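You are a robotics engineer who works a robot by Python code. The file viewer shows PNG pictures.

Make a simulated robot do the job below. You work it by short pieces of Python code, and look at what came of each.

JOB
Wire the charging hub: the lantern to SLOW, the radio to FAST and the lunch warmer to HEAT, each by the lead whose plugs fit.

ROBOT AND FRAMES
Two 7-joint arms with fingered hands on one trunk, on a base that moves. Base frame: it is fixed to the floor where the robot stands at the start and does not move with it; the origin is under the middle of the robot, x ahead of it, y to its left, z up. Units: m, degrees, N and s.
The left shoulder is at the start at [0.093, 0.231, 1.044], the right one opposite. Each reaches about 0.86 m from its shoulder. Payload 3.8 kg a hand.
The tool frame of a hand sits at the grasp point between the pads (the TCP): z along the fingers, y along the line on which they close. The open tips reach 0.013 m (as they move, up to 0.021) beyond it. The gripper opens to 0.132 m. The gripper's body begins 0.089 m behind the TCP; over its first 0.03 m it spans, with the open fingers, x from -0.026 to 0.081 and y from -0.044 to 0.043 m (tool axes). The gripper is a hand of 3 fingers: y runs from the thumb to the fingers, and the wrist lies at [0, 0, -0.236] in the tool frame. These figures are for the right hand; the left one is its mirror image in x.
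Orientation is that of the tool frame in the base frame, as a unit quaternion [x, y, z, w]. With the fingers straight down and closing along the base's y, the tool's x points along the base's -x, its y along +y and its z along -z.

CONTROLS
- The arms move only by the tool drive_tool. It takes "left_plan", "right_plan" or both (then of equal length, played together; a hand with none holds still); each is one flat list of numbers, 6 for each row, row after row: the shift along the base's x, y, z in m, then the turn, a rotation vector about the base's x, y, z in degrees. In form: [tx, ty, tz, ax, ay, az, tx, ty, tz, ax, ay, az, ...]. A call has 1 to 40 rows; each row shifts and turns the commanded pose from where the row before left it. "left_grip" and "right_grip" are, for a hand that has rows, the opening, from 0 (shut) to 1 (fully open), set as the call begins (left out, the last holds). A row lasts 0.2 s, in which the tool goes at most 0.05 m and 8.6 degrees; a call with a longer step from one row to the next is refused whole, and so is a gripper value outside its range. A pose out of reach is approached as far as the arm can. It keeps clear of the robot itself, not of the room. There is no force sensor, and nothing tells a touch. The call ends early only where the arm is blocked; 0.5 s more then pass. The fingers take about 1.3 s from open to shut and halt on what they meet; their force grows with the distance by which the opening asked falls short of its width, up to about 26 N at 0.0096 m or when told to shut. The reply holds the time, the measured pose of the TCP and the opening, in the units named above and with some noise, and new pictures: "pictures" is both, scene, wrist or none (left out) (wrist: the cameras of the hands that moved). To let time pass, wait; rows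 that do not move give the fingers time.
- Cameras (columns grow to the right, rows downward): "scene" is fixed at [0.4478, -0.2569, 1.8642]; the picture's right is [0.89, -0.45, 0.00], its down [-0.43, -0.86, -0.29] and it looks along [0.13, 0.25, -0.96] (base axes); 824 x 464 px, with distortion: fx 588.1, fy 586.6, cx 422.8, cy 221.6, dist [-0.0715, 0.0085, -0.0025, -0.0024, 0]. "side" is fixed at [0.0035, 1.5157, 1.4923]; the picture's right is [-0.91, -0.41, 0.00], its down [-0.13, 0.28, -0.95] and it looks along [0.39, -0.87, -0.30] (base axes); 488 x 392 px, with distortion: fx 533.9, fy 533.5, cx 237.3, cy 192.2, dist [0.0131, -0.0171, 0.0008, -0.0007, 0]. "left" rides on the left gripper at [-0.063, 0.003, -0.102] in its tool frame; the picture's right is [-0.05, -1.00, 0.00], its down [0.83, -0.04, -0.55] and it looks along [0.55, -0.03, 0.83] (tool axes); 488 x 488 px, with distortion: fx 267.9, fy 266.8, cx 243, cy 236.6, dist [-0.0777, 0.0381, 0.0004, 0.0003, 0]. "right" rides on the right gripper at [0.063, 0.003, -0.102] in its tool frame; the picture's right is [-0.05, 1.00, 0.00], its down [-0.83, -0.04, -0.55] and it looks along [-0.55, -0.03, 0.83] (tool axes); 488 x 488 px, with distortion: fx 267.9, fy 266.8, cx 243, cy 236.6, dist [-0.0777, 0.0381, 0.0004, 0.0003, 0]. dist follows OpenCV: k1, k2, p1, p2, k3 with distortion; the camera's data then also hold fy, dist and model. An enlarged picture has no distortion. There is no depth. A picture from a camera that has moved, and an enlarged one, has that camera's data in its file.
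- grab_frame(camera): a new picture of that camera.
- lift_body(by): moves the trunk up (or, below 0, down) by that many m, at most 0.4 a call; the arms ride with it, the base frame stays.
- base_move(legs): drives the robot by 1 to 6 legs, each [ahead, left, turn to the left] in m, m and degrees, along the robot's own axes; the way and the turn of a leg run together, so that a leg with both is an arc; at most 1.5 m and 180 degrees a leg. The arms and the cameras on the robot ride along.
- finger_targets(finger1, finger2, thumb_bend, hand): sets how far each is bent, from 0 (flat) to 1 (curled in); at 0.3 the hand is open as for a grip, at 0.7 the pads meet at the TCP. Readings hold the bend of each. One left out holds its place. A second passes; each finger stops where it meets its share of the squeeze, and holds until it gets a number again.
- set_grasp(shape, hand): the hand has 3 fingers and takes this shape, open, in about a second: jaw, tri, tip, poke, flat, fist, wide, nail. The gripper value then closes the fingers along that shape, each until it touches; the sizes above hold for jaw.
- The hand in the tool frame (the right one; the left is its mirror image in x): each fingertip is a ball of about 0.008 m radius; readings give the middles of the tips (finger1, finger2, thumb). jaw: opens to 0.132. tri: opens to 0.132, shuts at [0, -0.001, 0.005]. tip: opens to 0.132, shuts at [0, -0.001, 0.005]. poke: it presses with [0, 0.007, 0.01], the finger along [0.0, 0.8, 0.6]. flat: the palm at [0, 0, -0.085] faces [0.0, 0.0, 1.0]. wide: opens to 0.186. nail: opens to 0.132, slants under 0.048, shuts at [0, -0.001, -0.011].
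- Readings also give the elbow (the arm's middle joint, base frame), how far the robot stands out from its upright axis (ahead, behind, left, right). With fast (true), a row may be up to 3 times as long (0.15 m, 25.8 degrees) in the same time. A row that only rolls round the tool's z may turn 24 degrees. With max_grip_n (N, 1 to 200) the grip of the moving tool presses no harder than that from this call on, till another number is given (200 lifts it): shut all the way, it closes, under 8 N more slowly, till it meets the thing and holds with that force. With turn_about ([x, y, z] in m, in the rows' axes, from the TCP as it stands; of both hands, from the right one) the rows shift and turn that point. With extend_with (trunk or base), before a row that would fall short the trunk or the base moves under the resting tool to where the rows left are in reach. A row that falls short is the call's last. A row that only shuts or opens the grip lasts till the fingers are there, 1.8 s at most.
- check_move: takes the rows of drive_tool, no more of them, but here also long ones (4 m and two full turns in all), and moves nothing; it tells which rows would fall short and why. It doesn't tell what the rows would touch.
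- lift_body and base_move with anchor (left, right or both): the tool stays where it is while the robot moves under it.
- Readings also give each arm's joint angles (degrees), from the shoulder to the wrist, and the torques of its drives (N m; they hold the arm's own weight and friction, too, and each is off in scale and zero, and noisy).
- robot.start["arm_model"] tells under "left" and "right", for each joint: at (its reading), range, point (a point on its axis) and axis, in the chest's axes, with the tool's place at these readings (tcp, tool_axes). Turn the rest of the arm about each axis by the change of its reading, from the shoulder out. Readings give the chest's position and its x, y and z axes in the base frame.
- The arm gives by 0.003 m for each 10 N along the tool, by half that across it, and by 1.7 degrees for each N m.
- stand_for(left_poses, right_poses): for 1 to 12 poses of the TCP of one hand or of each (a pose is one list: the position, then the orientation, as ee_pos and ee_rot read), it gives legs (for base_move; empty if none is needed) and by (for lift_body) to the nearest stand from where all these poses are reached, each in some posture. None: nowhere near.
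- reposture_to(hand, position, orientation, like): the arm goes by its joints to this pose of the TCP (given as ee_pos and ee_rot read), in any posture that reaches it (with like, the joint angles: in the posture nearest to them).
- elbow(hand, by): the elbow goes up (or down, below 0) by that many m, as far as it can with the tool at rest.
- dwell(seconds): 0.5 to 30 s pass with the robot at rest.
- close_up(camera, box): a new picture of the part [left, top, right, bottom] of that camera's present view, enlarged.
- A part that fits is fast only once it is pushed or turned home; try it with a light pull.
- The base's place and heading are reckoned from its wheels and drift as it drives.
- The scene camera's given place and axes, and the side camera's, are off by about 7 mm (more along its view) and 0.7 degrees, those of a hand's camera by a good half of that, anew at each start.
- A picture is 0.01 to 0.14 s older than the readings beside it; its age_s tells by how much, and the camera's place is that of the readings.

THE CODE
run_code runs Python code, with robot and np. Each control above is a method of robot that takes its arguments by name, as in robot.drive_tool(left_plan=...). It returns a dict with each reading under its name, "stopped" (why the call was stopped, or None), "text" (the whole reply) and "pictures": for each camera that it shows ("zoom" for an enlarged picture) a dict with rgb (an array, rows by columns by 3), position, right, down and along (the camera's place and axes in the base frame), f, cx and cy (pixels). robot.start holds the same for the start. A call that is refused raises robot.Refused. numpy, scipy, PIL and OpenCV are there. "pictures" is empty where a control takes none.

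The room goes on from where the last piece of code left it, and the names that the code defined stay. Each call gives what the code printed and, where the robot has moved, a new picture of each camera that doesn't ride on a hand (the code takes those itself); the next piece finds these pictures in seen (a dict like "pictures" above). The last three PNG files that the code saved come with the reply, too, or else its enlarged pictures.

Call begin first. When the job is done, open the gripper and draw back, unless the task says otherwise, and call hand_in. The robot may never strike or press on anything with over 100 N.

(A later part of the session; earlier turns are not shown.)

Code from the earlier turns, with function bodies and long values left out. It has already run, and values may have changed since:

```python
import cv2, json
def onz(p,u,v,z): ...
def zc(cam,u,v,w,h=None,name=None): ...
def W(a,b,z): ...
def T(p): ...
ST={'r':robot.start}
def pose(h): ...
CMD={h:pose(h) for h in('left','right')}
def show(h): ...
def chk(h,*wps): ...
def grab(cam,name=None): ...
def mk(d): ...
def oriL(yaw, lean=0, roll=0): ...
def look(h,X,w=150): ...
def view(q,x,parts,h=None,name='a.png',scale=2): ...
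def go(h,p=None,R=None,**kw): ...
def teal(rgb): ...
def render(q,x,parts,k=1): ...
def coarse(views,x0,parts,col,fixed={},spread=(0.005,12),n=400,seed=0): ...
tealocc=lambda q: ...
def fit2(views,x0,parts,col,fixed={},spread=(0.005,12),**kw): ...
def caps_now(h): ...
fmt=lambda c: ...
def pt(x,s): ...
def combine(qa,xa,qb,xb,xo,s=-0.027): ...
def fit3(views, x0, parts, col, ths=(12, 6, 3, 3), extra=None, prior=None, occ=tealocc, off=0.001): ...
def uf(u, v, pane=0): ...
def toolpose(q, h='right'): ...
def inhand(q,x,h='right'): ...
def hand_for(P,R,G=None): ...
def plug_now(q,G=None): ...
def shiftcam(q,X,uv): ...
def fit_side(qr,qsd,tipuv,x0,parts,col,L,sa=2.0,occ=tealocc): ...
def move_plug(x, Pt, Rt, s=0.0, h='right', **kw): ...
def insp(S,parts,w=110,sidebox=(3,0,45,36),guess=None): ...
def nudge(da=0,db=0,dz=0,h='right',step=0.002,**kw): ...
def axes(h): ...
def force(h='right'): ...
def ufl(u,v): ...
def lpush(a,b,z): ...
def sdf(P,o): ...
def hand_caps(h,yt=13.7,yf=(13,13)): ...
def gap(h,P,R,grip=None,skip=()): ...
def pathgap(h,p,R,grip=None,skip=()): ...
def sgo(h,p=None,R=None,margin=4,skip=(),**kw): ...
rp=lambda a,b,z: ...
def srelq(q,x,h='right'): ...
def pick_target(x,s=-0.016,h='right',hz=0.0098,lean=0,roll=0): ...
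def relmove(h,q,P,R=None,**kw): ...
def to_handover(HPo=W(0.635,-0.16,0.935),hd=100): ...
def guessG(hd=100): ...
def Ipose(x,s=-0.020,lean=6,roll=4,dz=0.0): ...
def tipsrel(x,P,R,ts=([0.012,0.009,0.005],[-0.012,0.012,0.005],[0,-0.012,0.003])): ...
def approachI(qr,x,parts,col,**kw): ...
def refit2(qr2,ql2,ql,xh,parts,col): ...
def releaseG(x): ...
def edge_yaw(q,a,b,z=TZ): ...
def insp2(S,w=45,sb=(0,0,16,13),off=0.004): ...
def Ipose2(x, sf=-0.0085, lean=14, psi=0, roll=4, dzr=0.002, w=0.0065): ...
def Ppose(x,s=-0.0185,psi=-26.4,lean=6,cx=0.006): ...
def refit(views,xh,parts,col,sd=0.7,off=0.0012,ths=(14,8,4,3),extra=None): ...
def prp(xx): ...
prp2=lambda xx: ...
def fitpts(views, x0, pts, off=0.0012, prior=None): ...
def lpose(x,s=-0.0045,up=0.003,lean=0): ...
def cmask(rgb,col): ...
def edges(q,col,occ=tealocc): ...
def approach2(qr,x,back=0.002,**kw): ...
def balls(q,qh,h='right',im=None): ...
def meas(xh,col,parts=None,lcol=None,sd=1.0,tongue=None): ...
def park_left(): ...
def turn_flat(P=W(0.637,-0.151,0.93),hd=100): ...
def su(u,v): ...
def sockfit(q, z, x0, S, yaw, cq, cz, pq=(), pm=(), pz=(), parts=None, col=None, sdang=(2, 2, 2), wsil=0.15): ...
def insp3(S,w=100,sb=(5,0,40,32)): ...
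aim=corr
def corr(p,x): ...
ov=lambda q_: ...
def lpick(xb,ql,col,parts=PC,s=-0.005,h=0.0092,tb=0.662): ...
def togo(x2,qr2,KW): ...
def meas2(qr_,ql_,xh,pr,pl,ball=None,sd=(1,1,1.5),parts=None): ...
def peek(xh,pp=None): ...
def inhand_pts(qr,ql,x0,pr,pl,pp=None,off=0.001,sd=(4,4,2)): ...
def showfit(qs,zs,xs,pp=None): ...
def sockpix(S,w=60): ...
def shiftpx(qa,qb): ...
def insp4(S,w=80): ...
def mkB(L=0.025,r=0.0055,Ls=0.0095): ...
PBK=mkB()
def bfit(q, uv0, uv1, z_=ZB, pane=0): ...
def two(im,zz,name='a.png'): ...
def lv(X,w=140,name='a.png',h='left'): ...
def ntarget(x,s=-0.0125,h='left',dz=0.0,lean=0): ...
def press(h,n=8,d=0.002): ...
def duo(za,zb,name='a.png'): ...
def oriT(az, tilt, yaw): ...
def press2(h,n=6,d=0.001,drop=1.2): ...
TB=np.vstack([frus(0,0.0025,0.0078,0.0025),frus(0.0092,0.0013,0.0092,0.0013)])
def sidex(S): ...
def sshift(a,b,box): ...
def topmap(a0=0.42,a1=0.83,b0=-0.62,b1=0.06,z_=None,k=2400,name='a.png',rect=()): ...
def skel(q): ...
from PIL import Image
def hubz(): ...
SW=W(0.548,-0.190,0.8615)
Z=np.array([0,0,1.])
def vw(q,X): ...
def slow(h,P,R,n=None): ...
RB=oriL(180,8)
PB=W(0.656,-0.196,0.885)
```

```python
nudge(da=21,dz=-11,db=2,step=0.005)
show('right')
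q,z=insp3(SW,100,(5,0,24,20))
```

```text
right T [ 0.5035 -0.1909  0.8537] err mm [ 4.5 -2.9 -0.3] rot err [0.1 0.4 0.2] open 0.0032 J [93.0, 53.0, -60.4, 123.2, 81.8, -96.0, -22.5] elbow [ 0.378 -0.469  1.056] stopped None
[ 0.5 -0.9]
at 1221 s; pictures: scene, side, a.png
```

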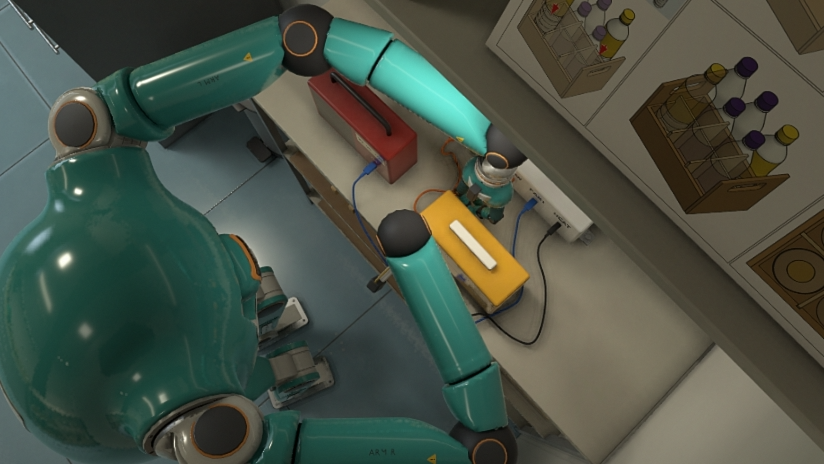

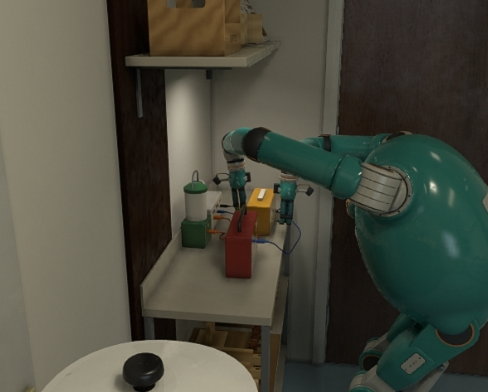

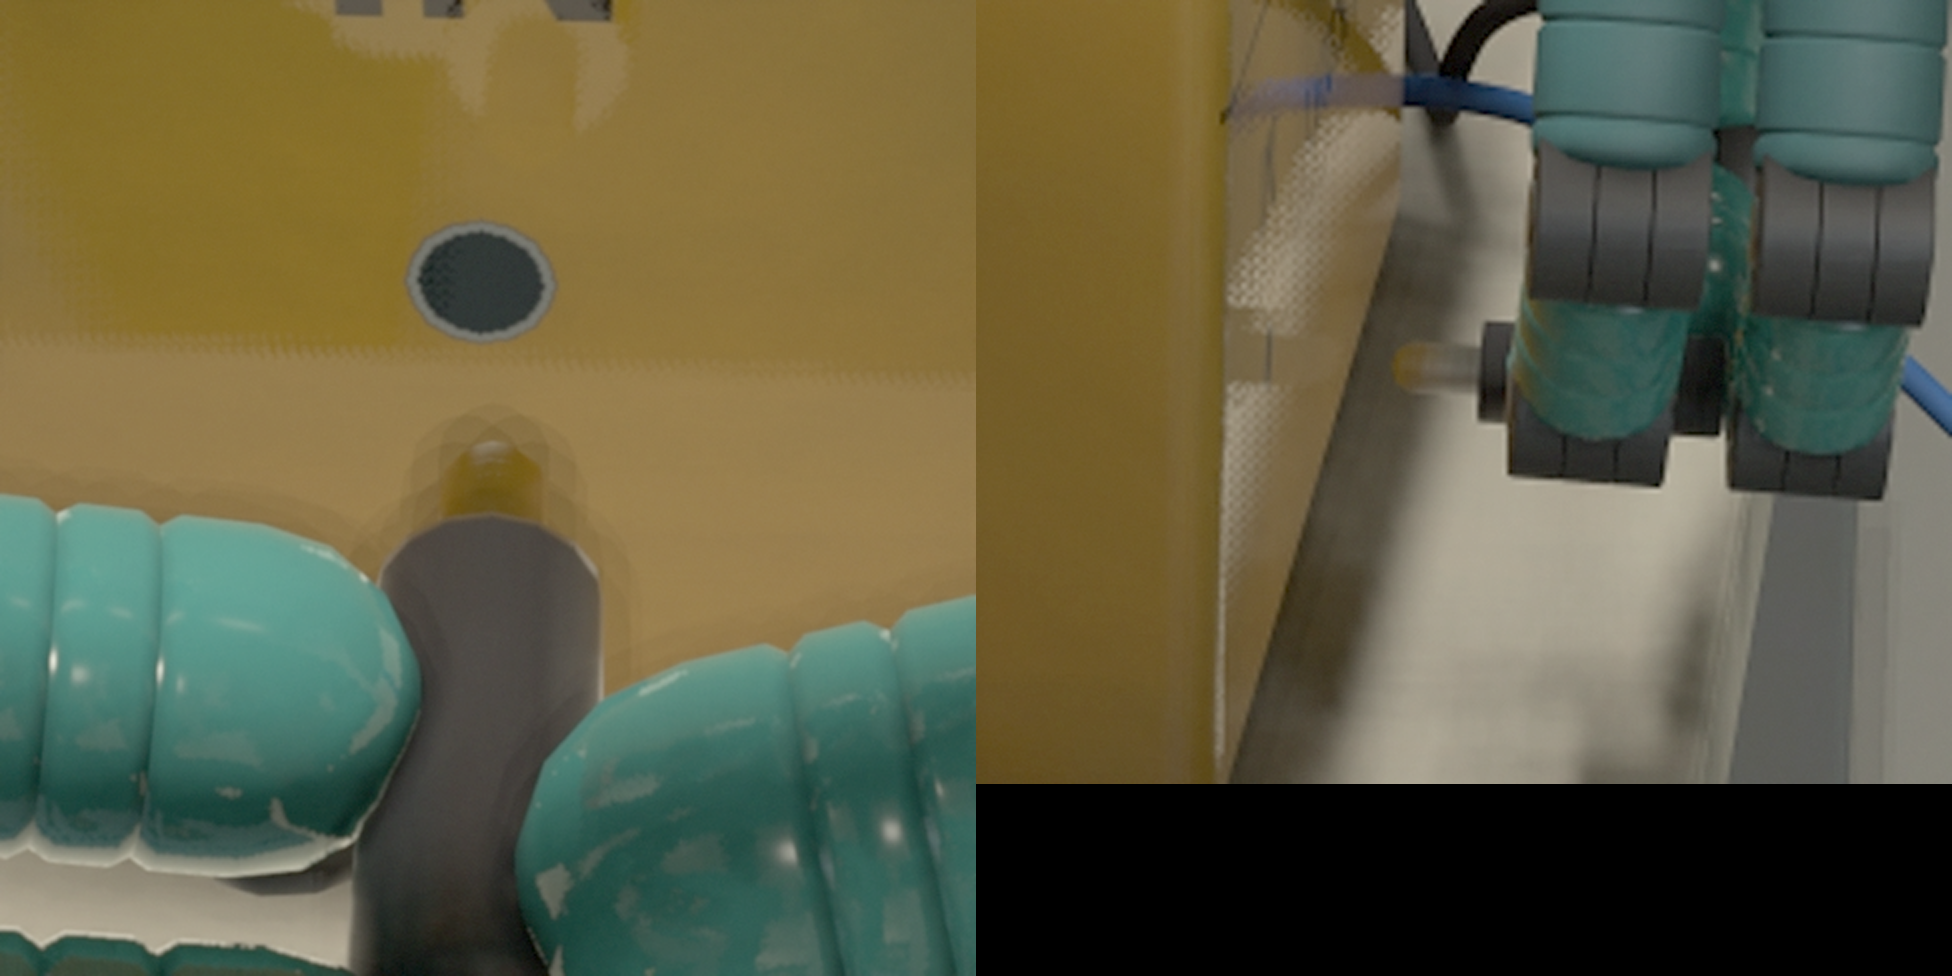

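```python
x=plug_now(q)
out=sockfit(q,z,x,SW,-0.8,(481,281),(1269,350),pq=[((9.3,0,-1.5),(492,441)),((-0.5,0,-5.3),(492,516)),((-17,5.5,0),(352,930))],pz=[((9.5,0,0),(1394,366)),((0,0,0),(1481,372)),((-25,0,0),(1722,385))],sdang=(4,4,0.3))
print(type(out),len(out))
qs,zs,xs=out[:3]
showfit(qs,zs,xs,PBK+[TB])
qw=look('right',SW,300); view(qw,xs,PBK+[TB],name='b.png')
```

```text
res [-13.   -9.4  28.4  -6.  -15.9  19.2  11.7  -7.6   7.9  -2.1  -6.9  13.9  -6.6   0.2   9.8]
pose [  0.5235  -0.1891   0.8613 -21.8963   0.3303 183.1943] tip rel socket (in,left,up) mm [-15.88  -2.77  -0.13] sd [0.1  0.06 0.1  0.27 0.33 0.29]
<class 'tuple'> 3
Traceback (most recent call last):
  File "code290", line 5, in <module>
    showfit(qs,zs,xs,PBK+[TB])
    ~~~~~~~^^^^^^^^^^^^^^^^^^^
  File "code173", line 2, in showfit
    pp=pp or PC+[TC]; im=view(qs,xs,pp,name=None); zz=overlay(zs,[(W(*xs[:3]),plugR(*xs[3:6]),pp)],scale=2)[:784]
                         ~~~~^^^^^^^^^^^^^^^^^^^^
  File "code40", line 23, in view
    im=overlay(q,[(W(*x[:3]),plugR(*x[3:6]),parts)] if x is not None else [],scale=scale)
                      ~^^^^
KeyError: slice(None, 3, None)
at 1221 s; pictures: none, as the robot has not moved
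```

```python
print([type(o) for o in out])
qw=look('right',pose('right')[0]+(W(0.02,0,0.004)-W(0,0,0)),200); view(qw,None,[],name='b.png')
qf=grab('right'); Image.fromarray(cv2.resize(qf['rgb'][::-1,::-1],None,fx=2,fy=2,interpolation=cv2.INTER_CUBIC)).save('c.png')
```

```text
[<class 'numpy.ndarray'>, <class 'dict'>, <class 'dict'>]
at 1221 s; pictures: b.png, c.png
```

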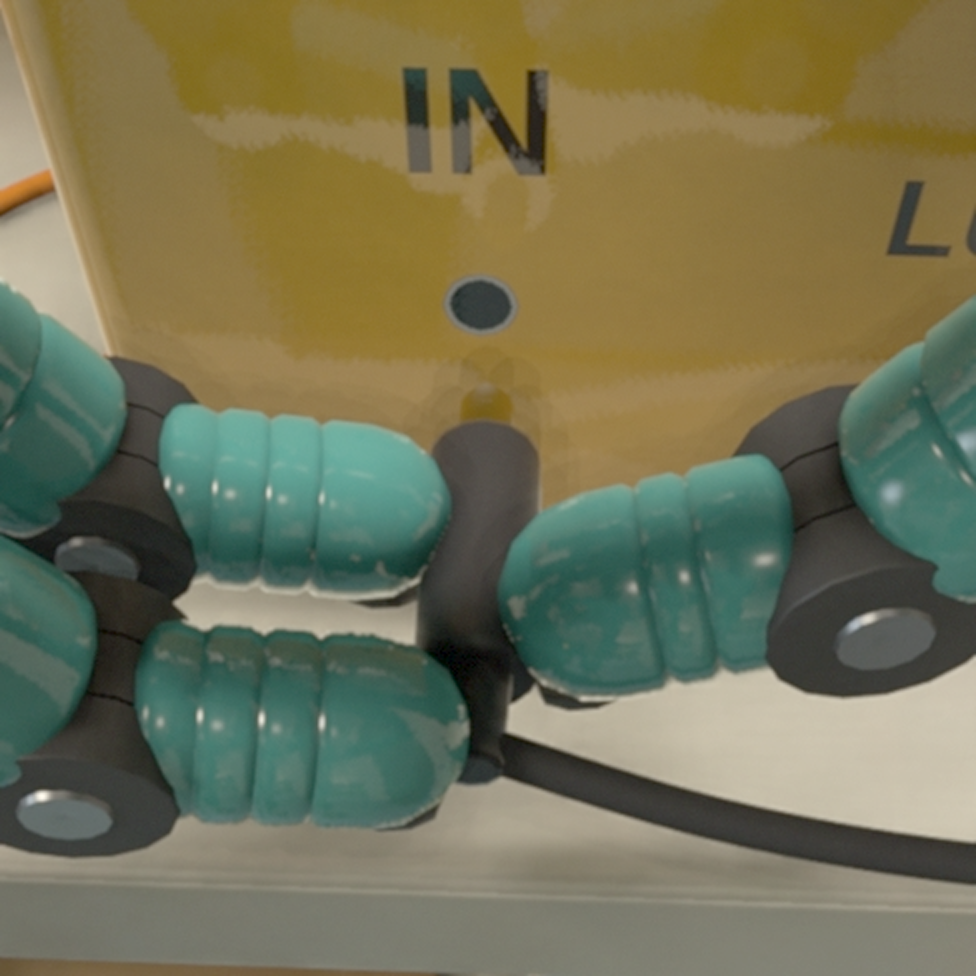

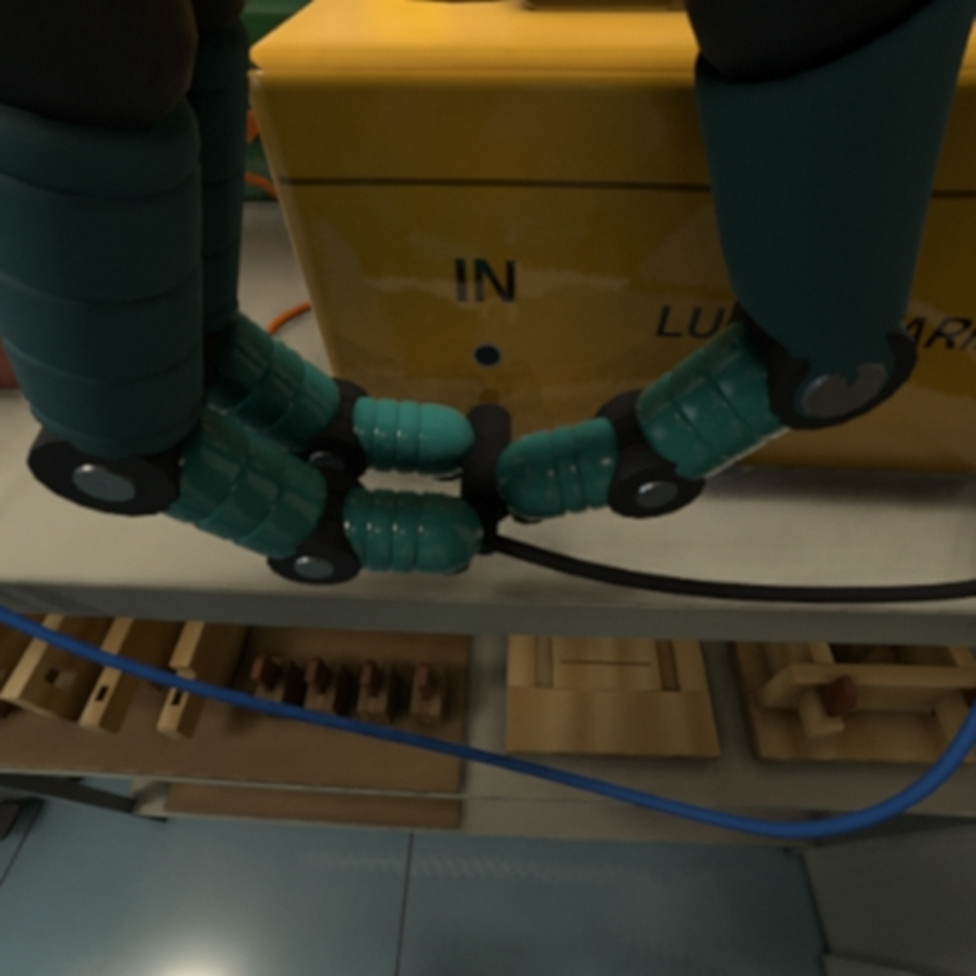

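```python
pa=T(onz(qf,*uf(300,181),0.90)); pb=T(onz(qf,*uf(700,189),0.90)); pc=T(onz(qf,*uf(960,193),0.90))
print(np.round(pa,4),np.round(pb,4),np.round(pc,4),'face yaw',np.degrees(np.arctan2(-(pa-pb)[0],(pa-pb)[1])),np.degrees(np.arctan2(-(pa-pc)[0],(pa-pc)[1])))
x=plug_now(qw)
xs,qs,zs=sockfit(qw,z,x,SW,-0.8,(481,304),(1269,350),pq=[((9.3,0,-1.5),(486,383)),((-0.5,0,-5.3),(486,421)),((-34.5,0,0),(478,765))],pz=[((9.5,0,0),(1394,366)),((0,0,0),(1481,372)),((-25,0,0),(1722,385))],sdang=(4,4,0.3))
showfit(qs,zs,xs,PBK+[TB])
```

```text
[ 0.5649 -0.1418  0.9   ] [ 0.5646 -0.2345  0.9   ] [ 0.5662 -0.2936  0.9   ] face yaw -0.23812321162211106 0.47731895569289745
res [ 0.1 -1.   0.8 -2.2 -0.3  1.5  0.2 -1.3  1.2 -1.1 -2.   0.6 -0.6  0.5  0.1]
pose [  0.5252  -0.1915   0.8601   2.03     1.5453 180.2781] tip rel socket (in,left,up) mm [-13.62  -1.37  -1.16] sd [0.1  0.12 0.12 0.31 0.39 0.3 ]
at 1221 s; pictures: a.png
```

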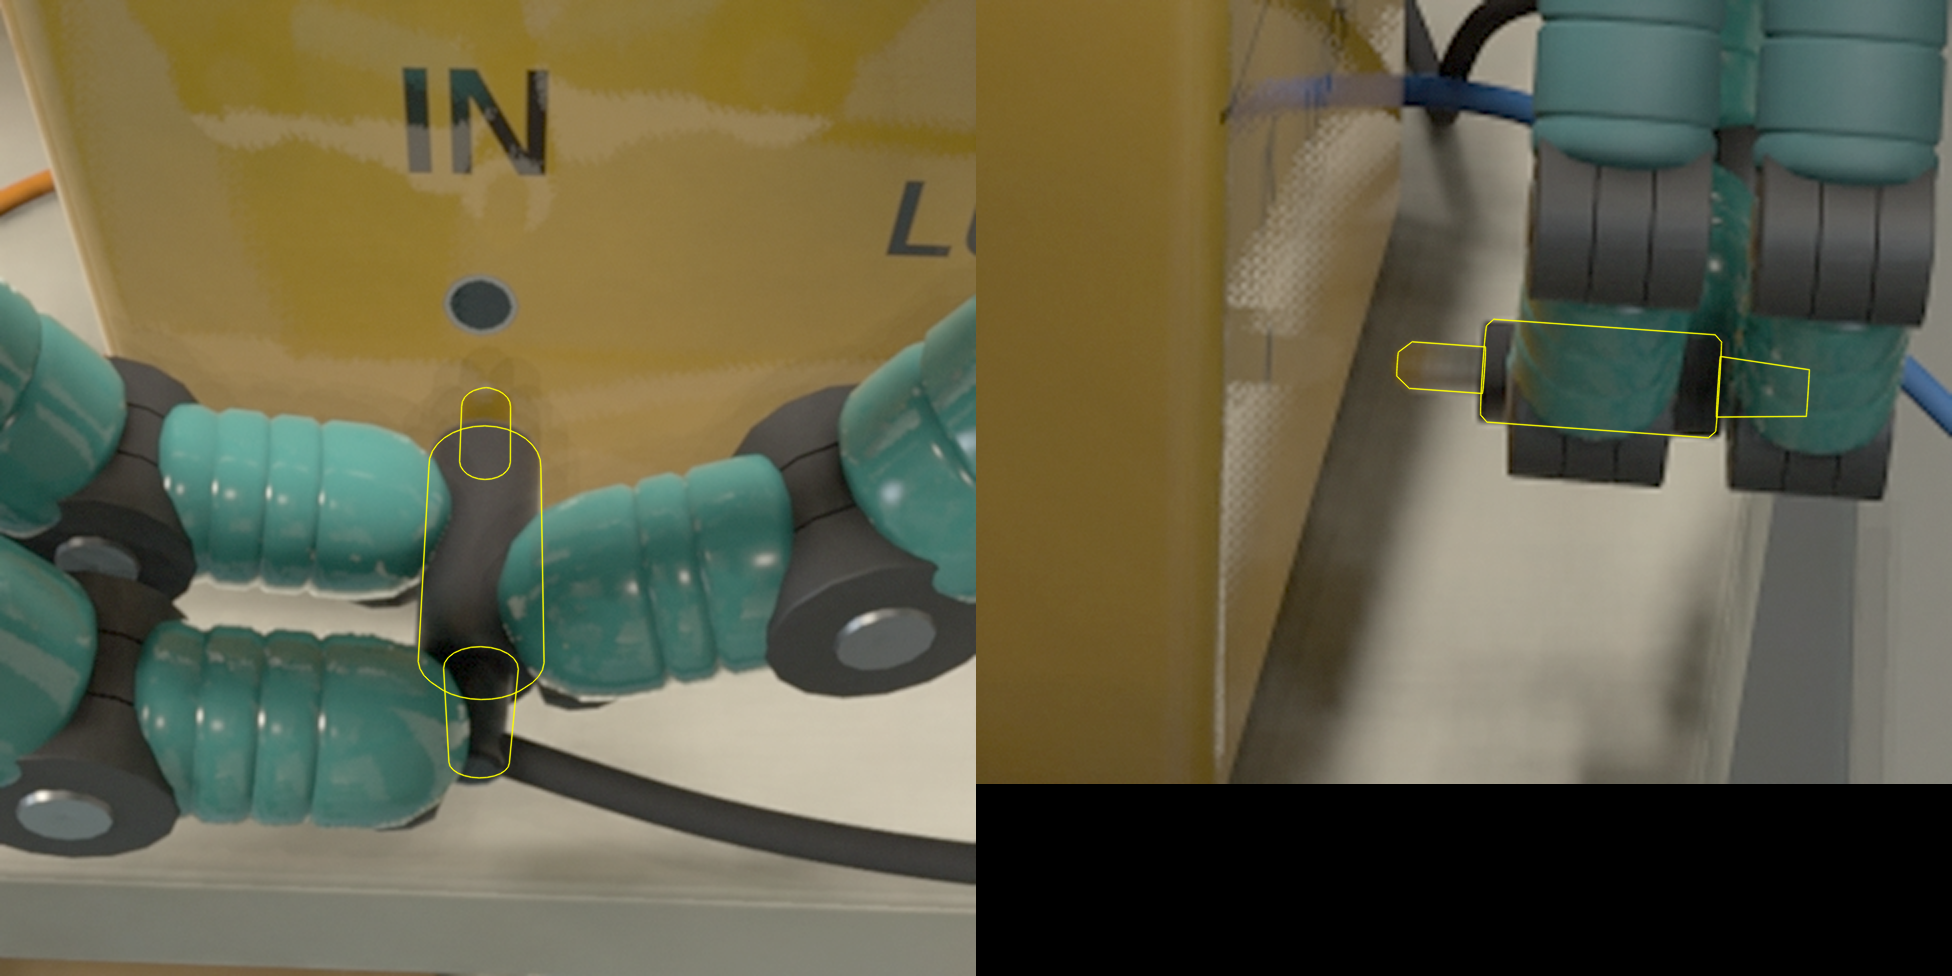

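```python
xs2=xs.copy(); xs2[4]=1.0
aim(xs2,SW,-0.2,4)
show('right')
q,z=insp3(SW,100,(5,0,24,20))
print(force('left'))
```

```text
right T [ 0.5113 -0.1889  0.8552] err mm [ 2.9 -3.3 -0.6] rot err [-0.2  0.3  0.2] open 0.0032 J [94.0, 51.4, -60.7, 120.2, 82.5, -97.0, -21.5] elbow [ 0.386 -0.461  1.053] stopped None
[ 0.3 -0.8]
[-3.8 -0.2]
at 1223 s; pictures: scene, side, a.png
```

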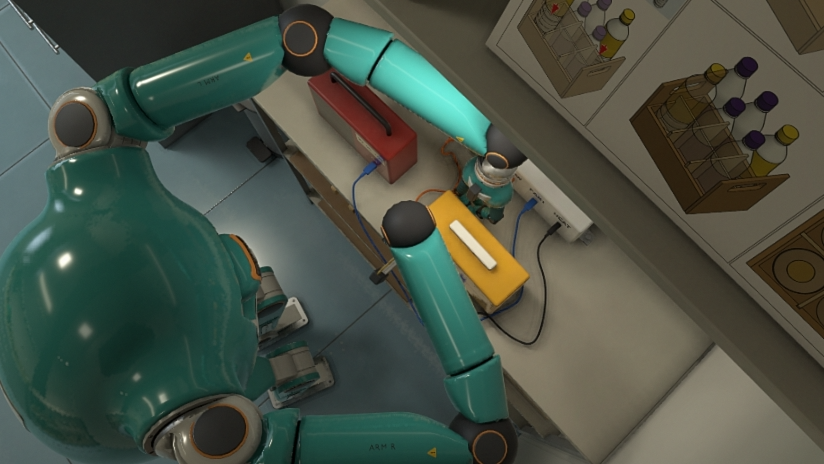

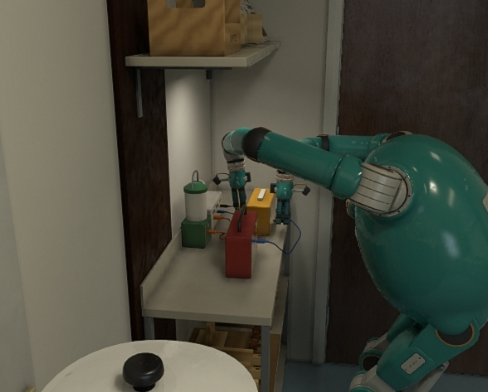

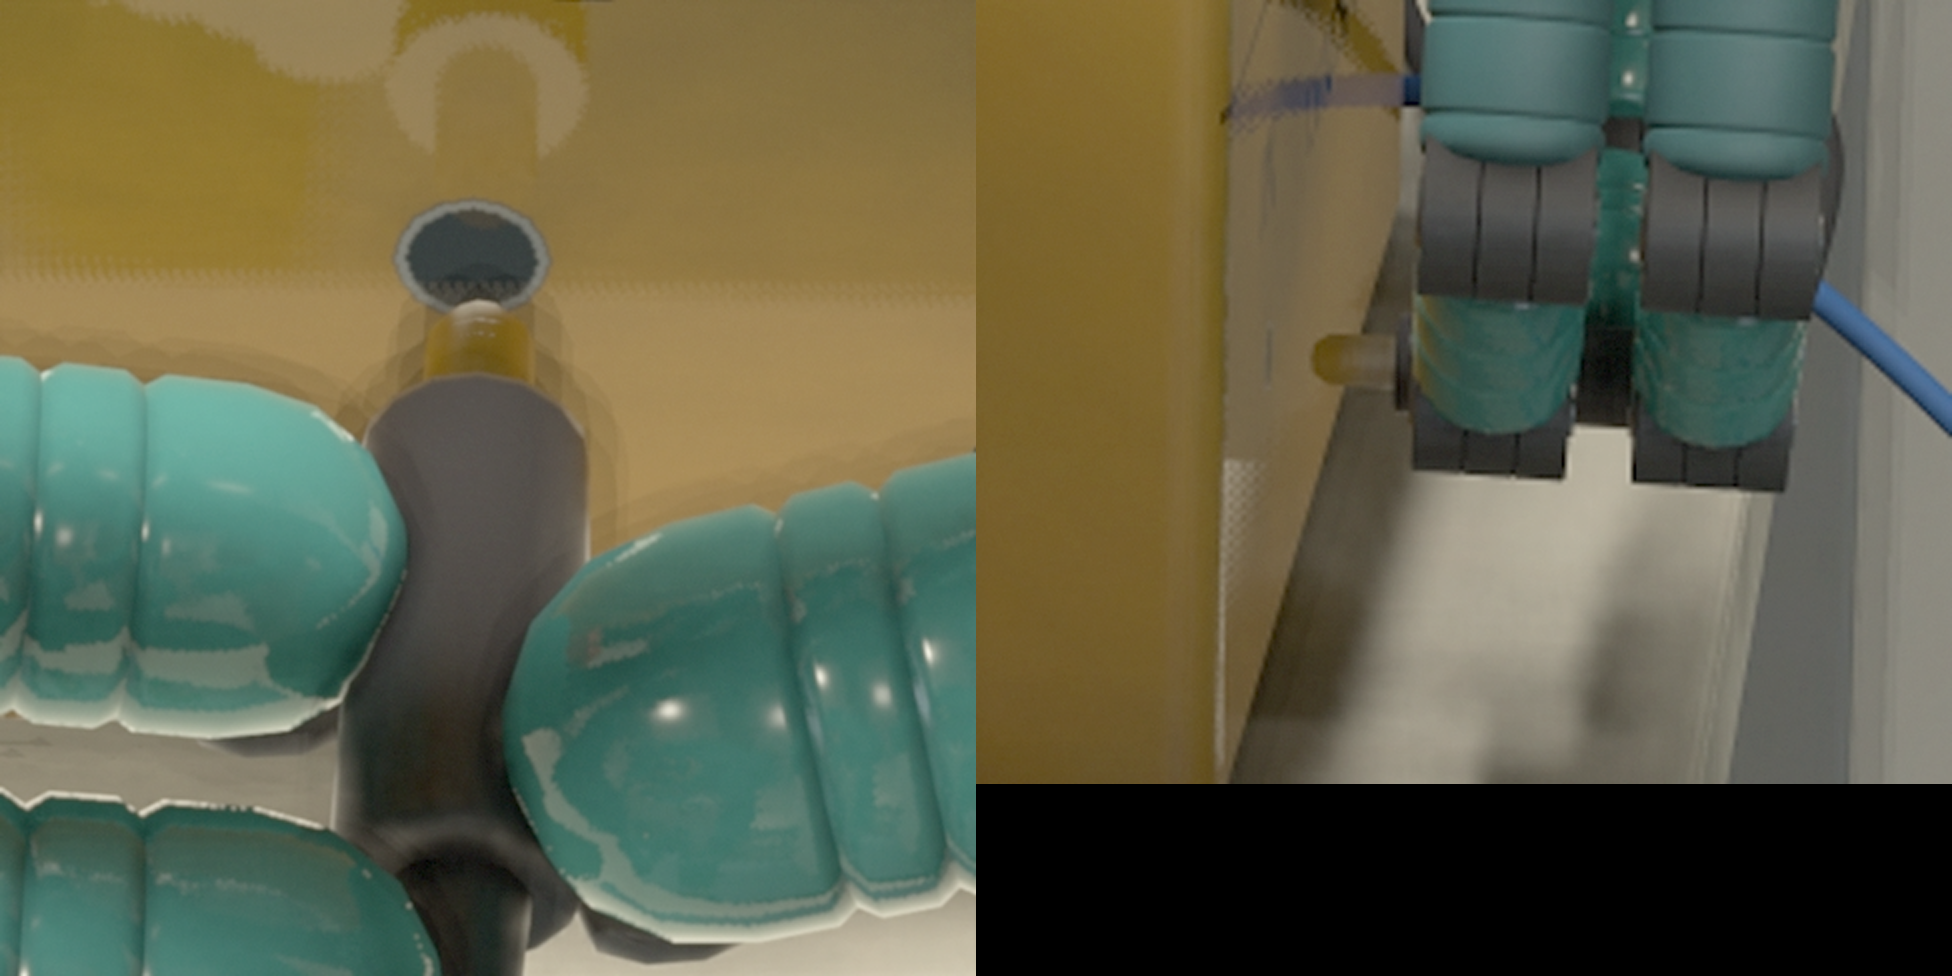

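```python
nudge(da=3.2,db=0.55,dz=0.25)
q,z=insp3(SW,100,(5,0,24,20))
print(force('left'))
```

```text
[ 0.5 -0.7]
[-3.9 -0.2]
at 1224 s; pictures: scene, side, a.png
```

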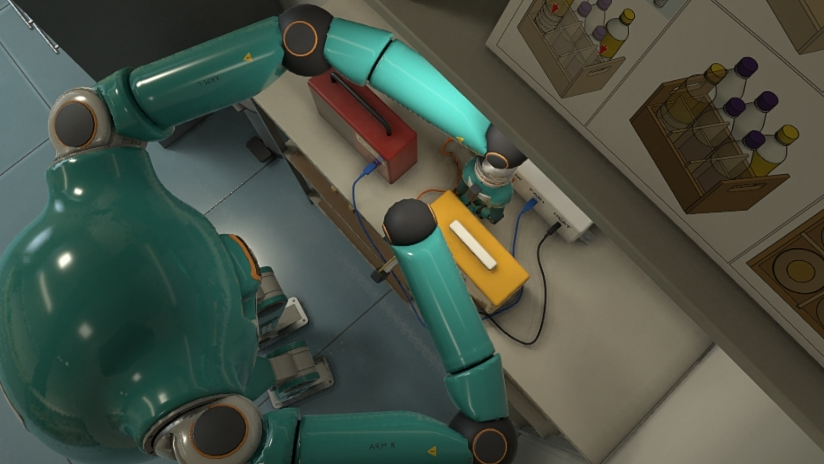

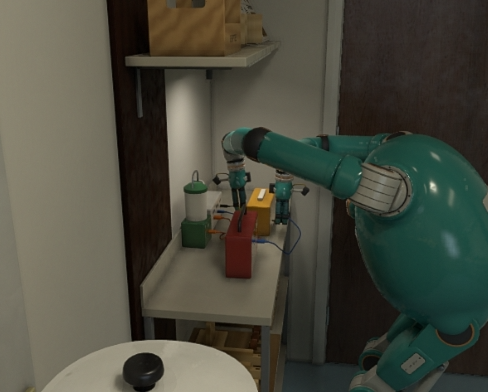

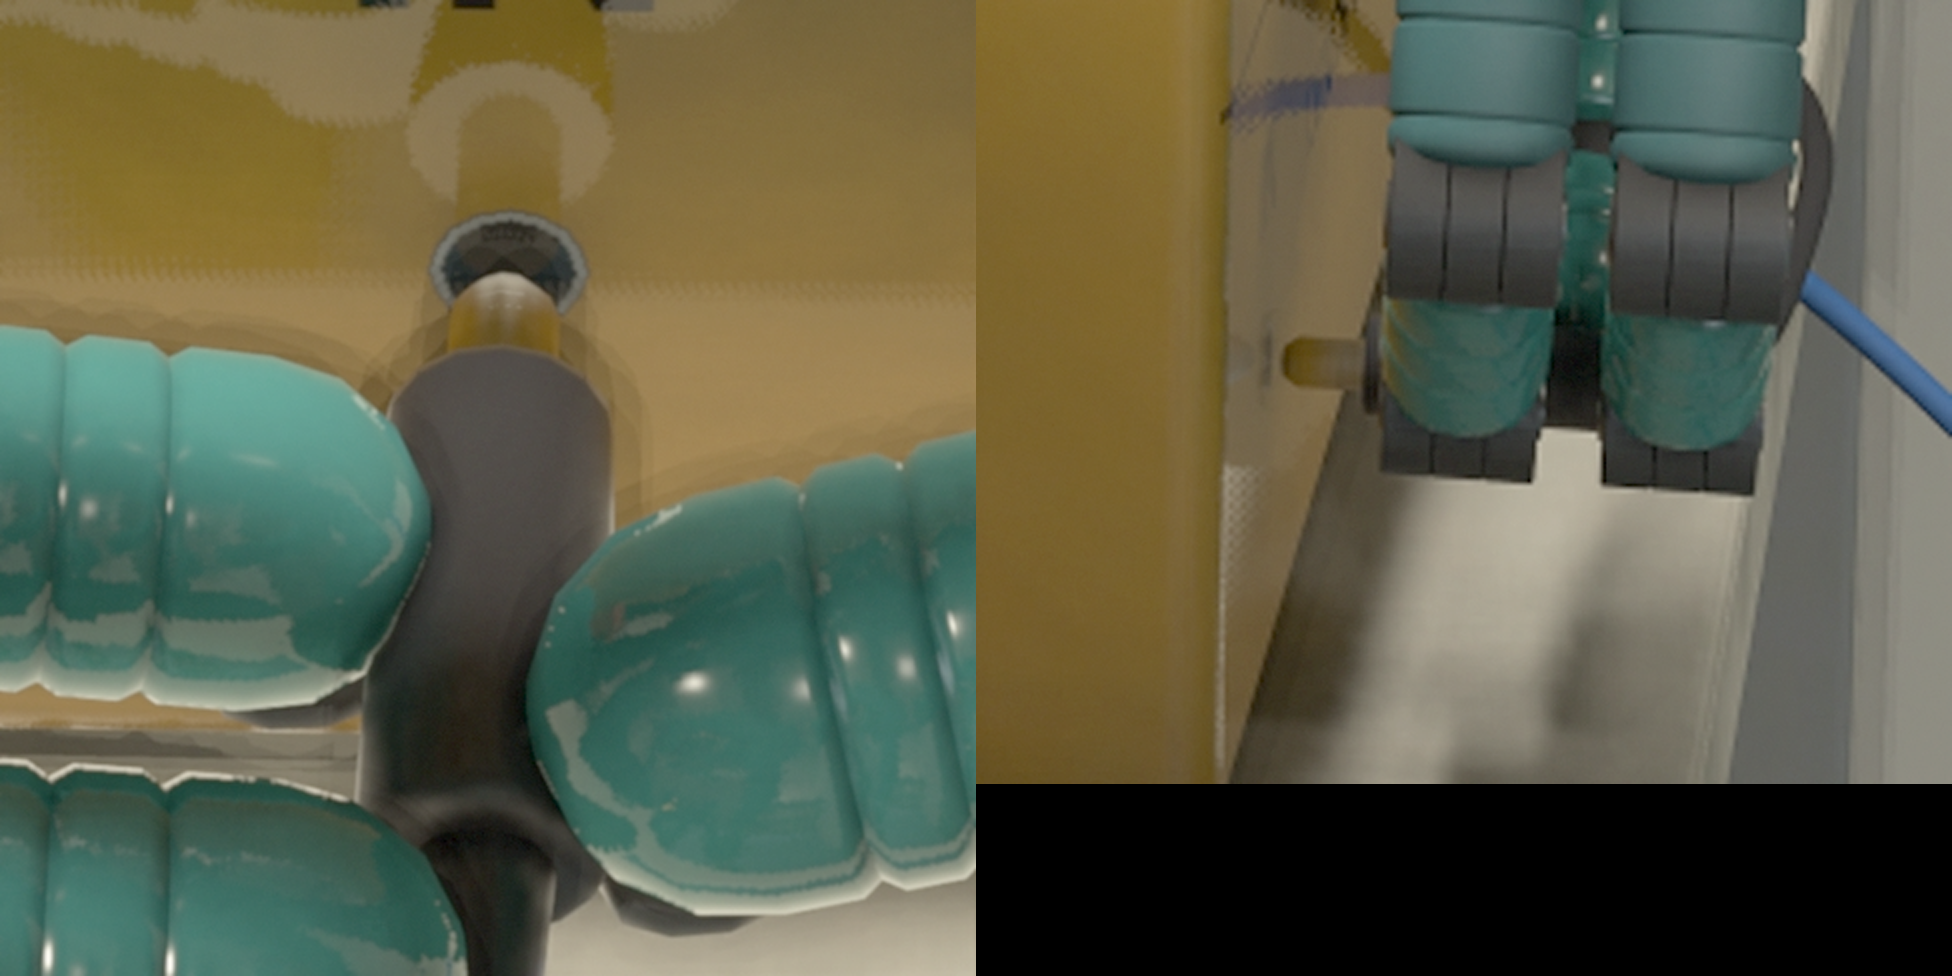

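```python
nudge(da=1.0,dz=0.55)
for i in range(3):
    nudge(da=1.3)
    print(np.round(T(CMD['right'][0]),4),np.round(T(pose('right')[0]),4),force('right'),force('left'))
q,z=insp3(SW,100,(5,0,24,20))
```

```text
[ 0.5139 -0.1851  0.8566] [ 0.5153 -0.1895  0.8573] [ 0.2 -0.9] [-3.7 -0.3]
[ 0.5152 -0.1851  0.8566] [ 0.517  -0.1894  0.8569] [ 1.3 -1.1] [-3.9 -0.2]
[ 0.5165 -0.1851  0.8566] [ 0.5175 -0.189   0.8574] [ 1.8 -0.3] [-4.  -0.6]
[2.5 0.1]
at 1227 s; pictures: scene, side, a.png
```

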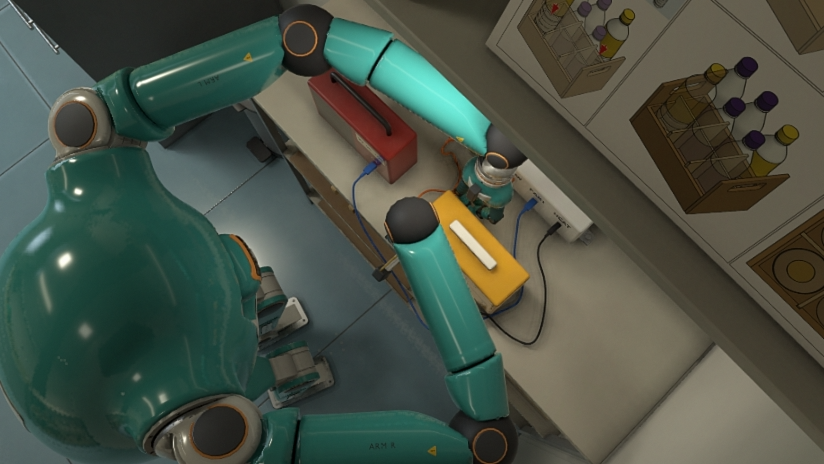

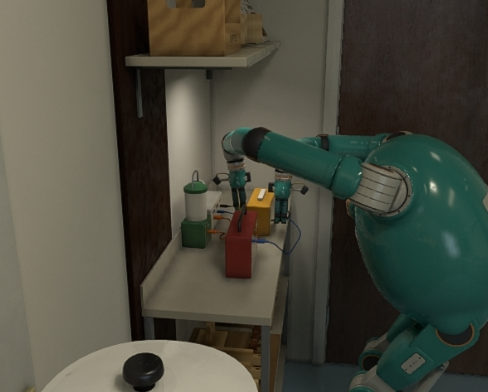

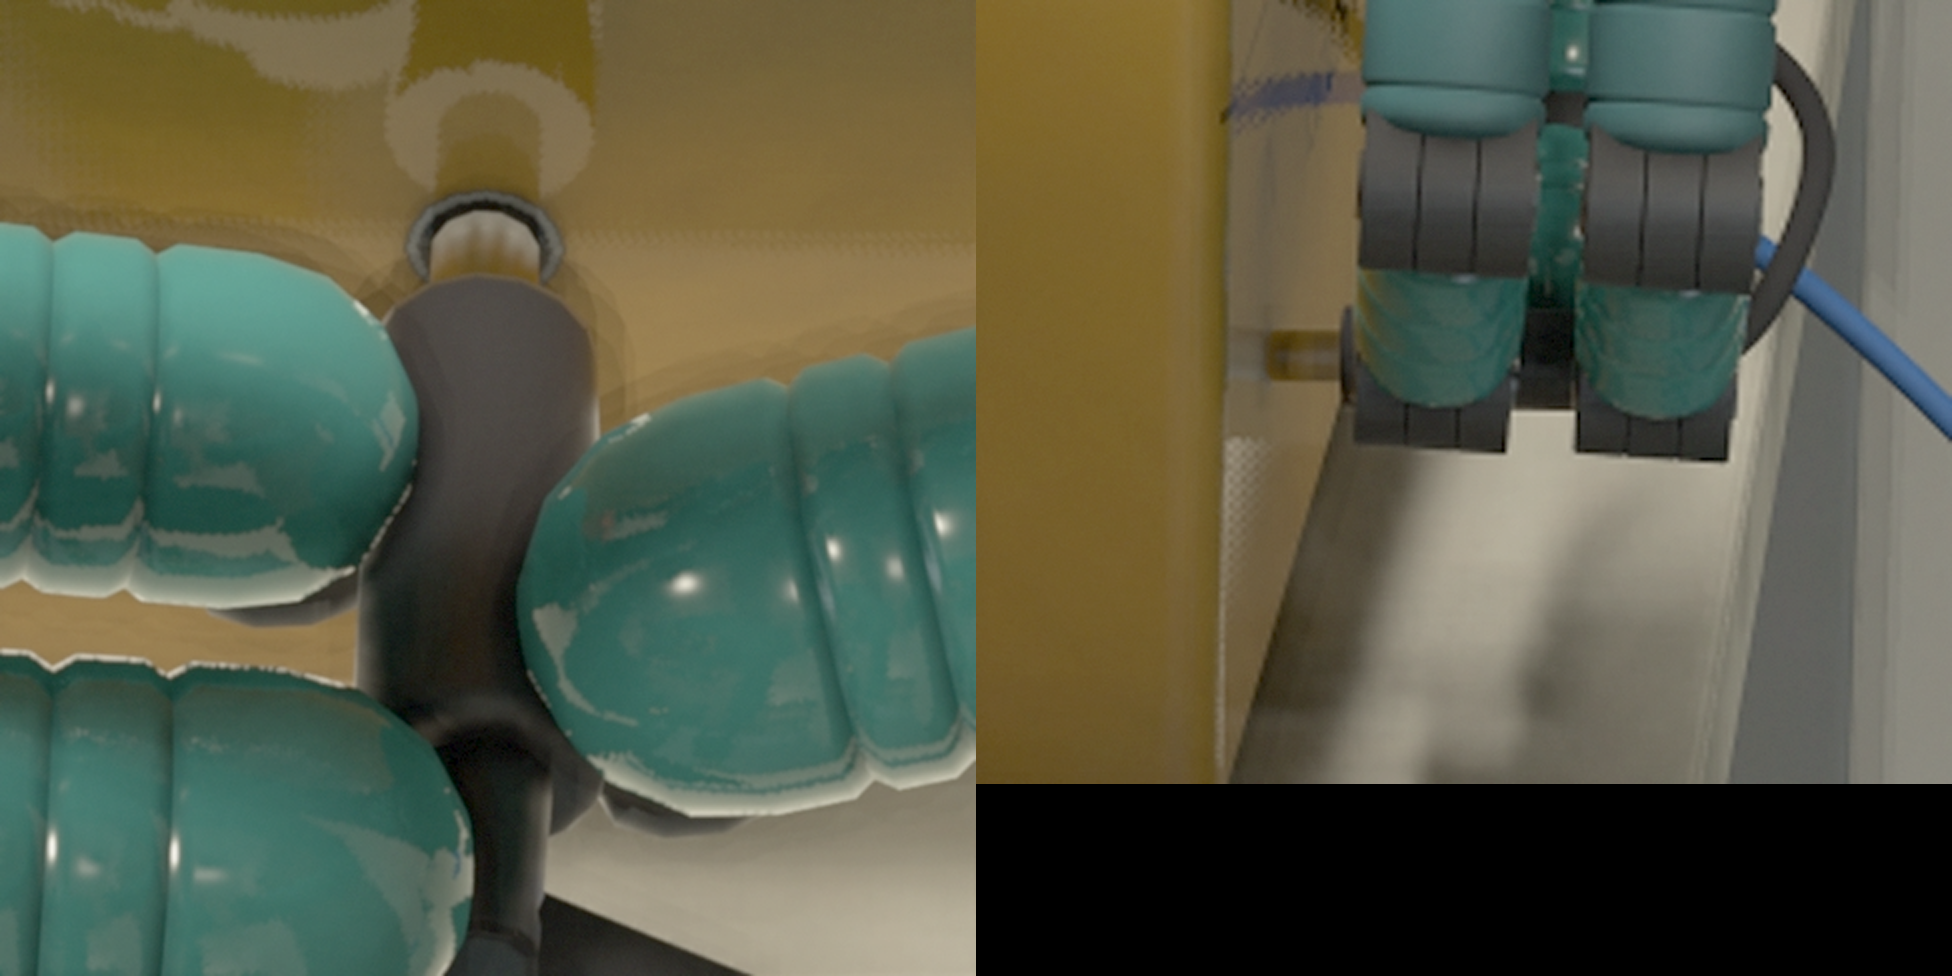

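```python
nudge(da=1.0,dz=-1.5)
print(np.round(T(CMD['right'][0]),4),np.round(T(pose('right')[0]),4),force('right'),force('left'))
nudge(da=1.3)
print(np.round(T(CMD['right'][0]),4),np.round(T(pose('right')[0]),4),force('right'),force('left'))
q,z=insp3(SW,100,(5,0,24,20))
```

```text
[ 0.5175 -0.1851  0.8551] [ 0.5185 -0.1888  0.8561] [ 3.4 -0. ] [-4.2 -0.3]
[ 0.5188 -0.1851  0.8551] [ 0.5194 -0.1881  0.8561] [ 4.3 -0.3] [-4.3 -0.3]
[4.  0.1]
at 1229 s; pictures: scene, side, a.png
```

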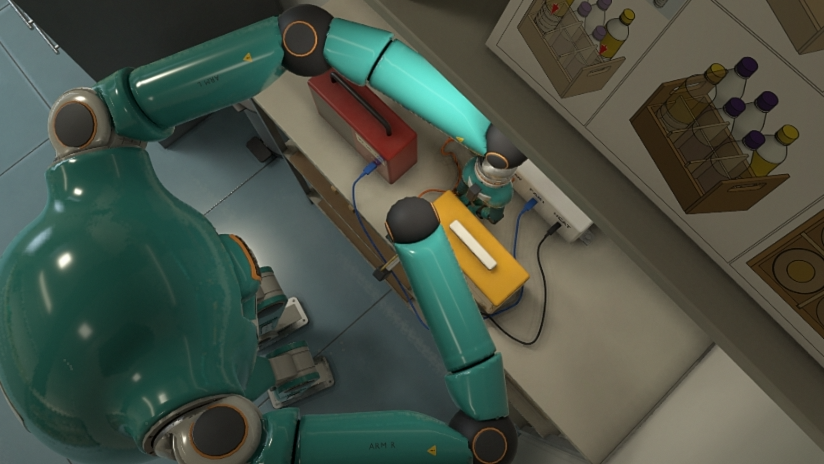

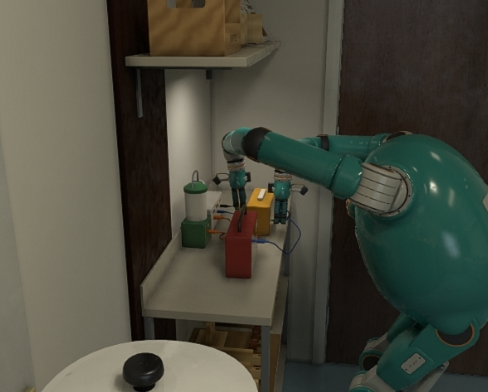

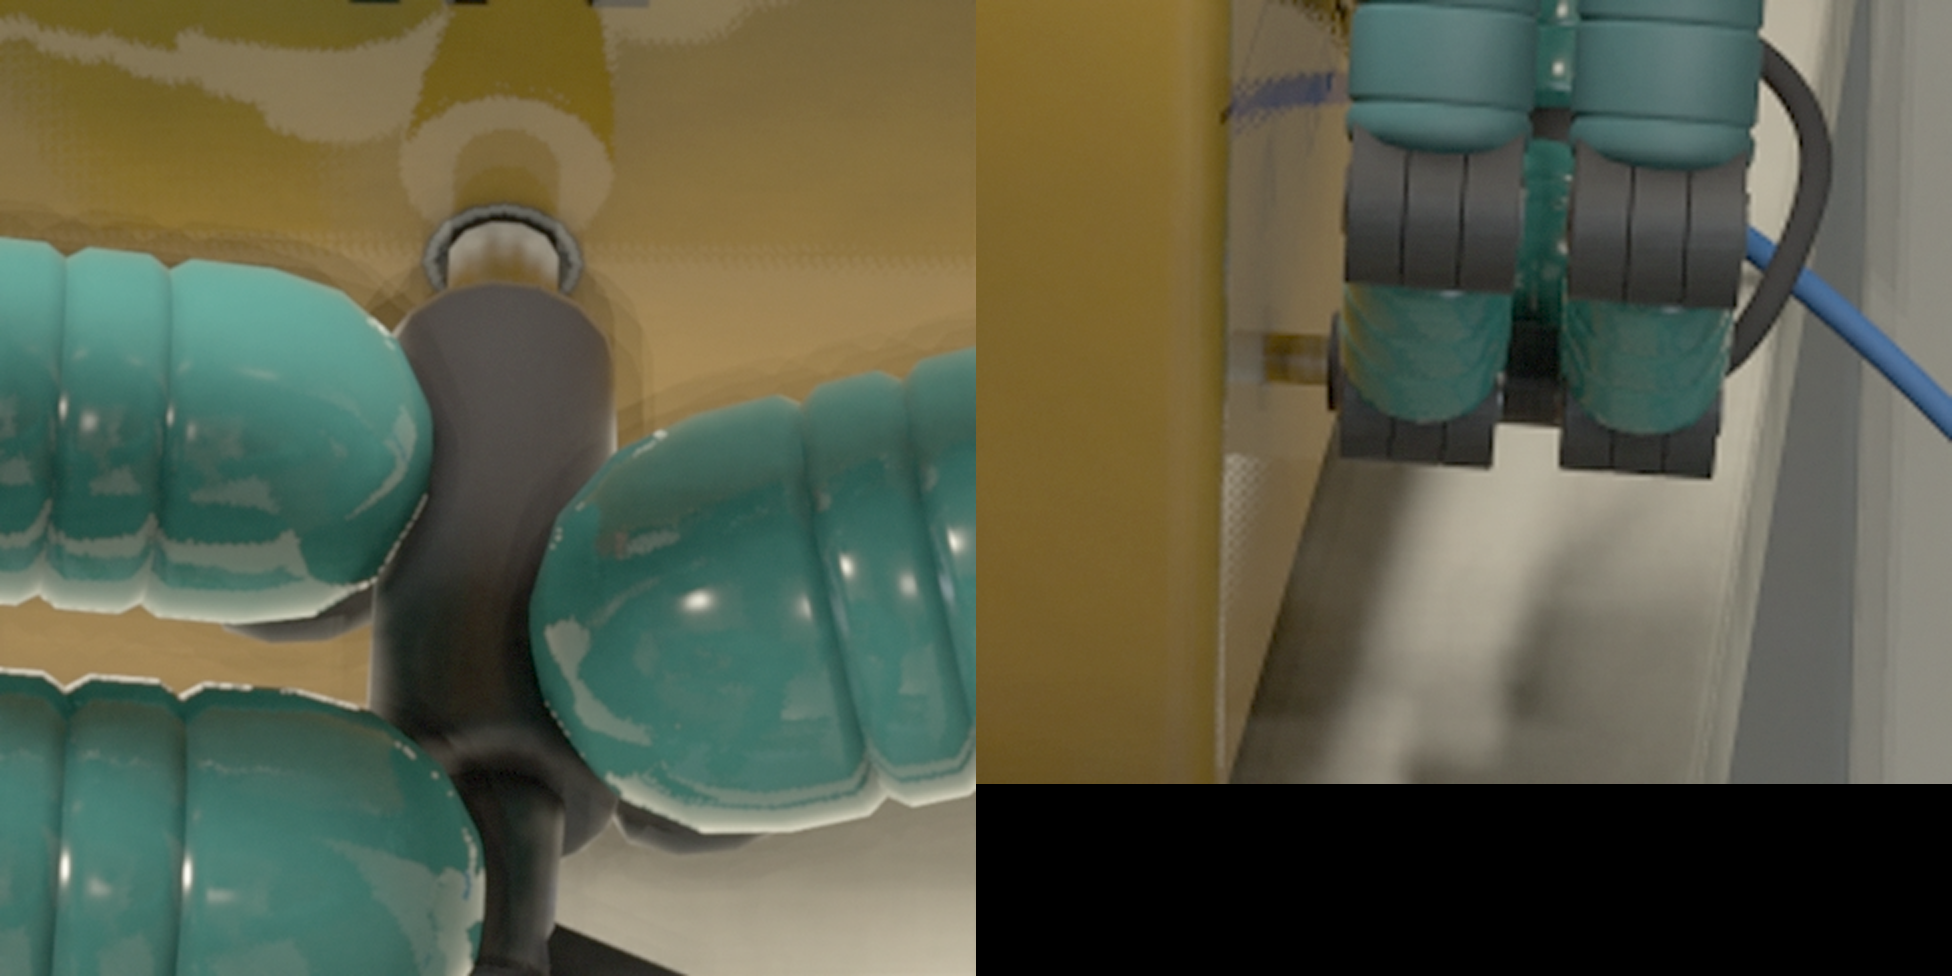

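```python
for i in range(4):
    nudge(da=1.3)
    f=force('right'); print(np.round(T(CMD['right'][0]),4),np.round(T(pose('right')[0]),4),f,force('left'))
    if f[0]>8.5: break
q,z=insp3(SW,100,(5,0,24,20))
```

```text
[ 0.5201 -0.1851  0.8551] [ 0.5194 -0.188   0.8544] [ 4.8 -0.5] [-4.5 -0.1]
[ 0.5214 -0.1851  0.8551] [ 0.521  -0.1884  0.8555] [7.  0.2] [-4.2 -0.7]
[ 0.5227 -0.1851  0.8551] [ 0.5213 -0.1882  0.8551] [7.7 0.2] [-4.6 -0.3]
[ 0.524  -0.1851  0.8551] [ 0.5233 -0.1889  0.8537] [8.6 0.2] [-5.6 -0.4]
[8.7 0.3]
at 1231 s; pictures: scene, side, a.png
```

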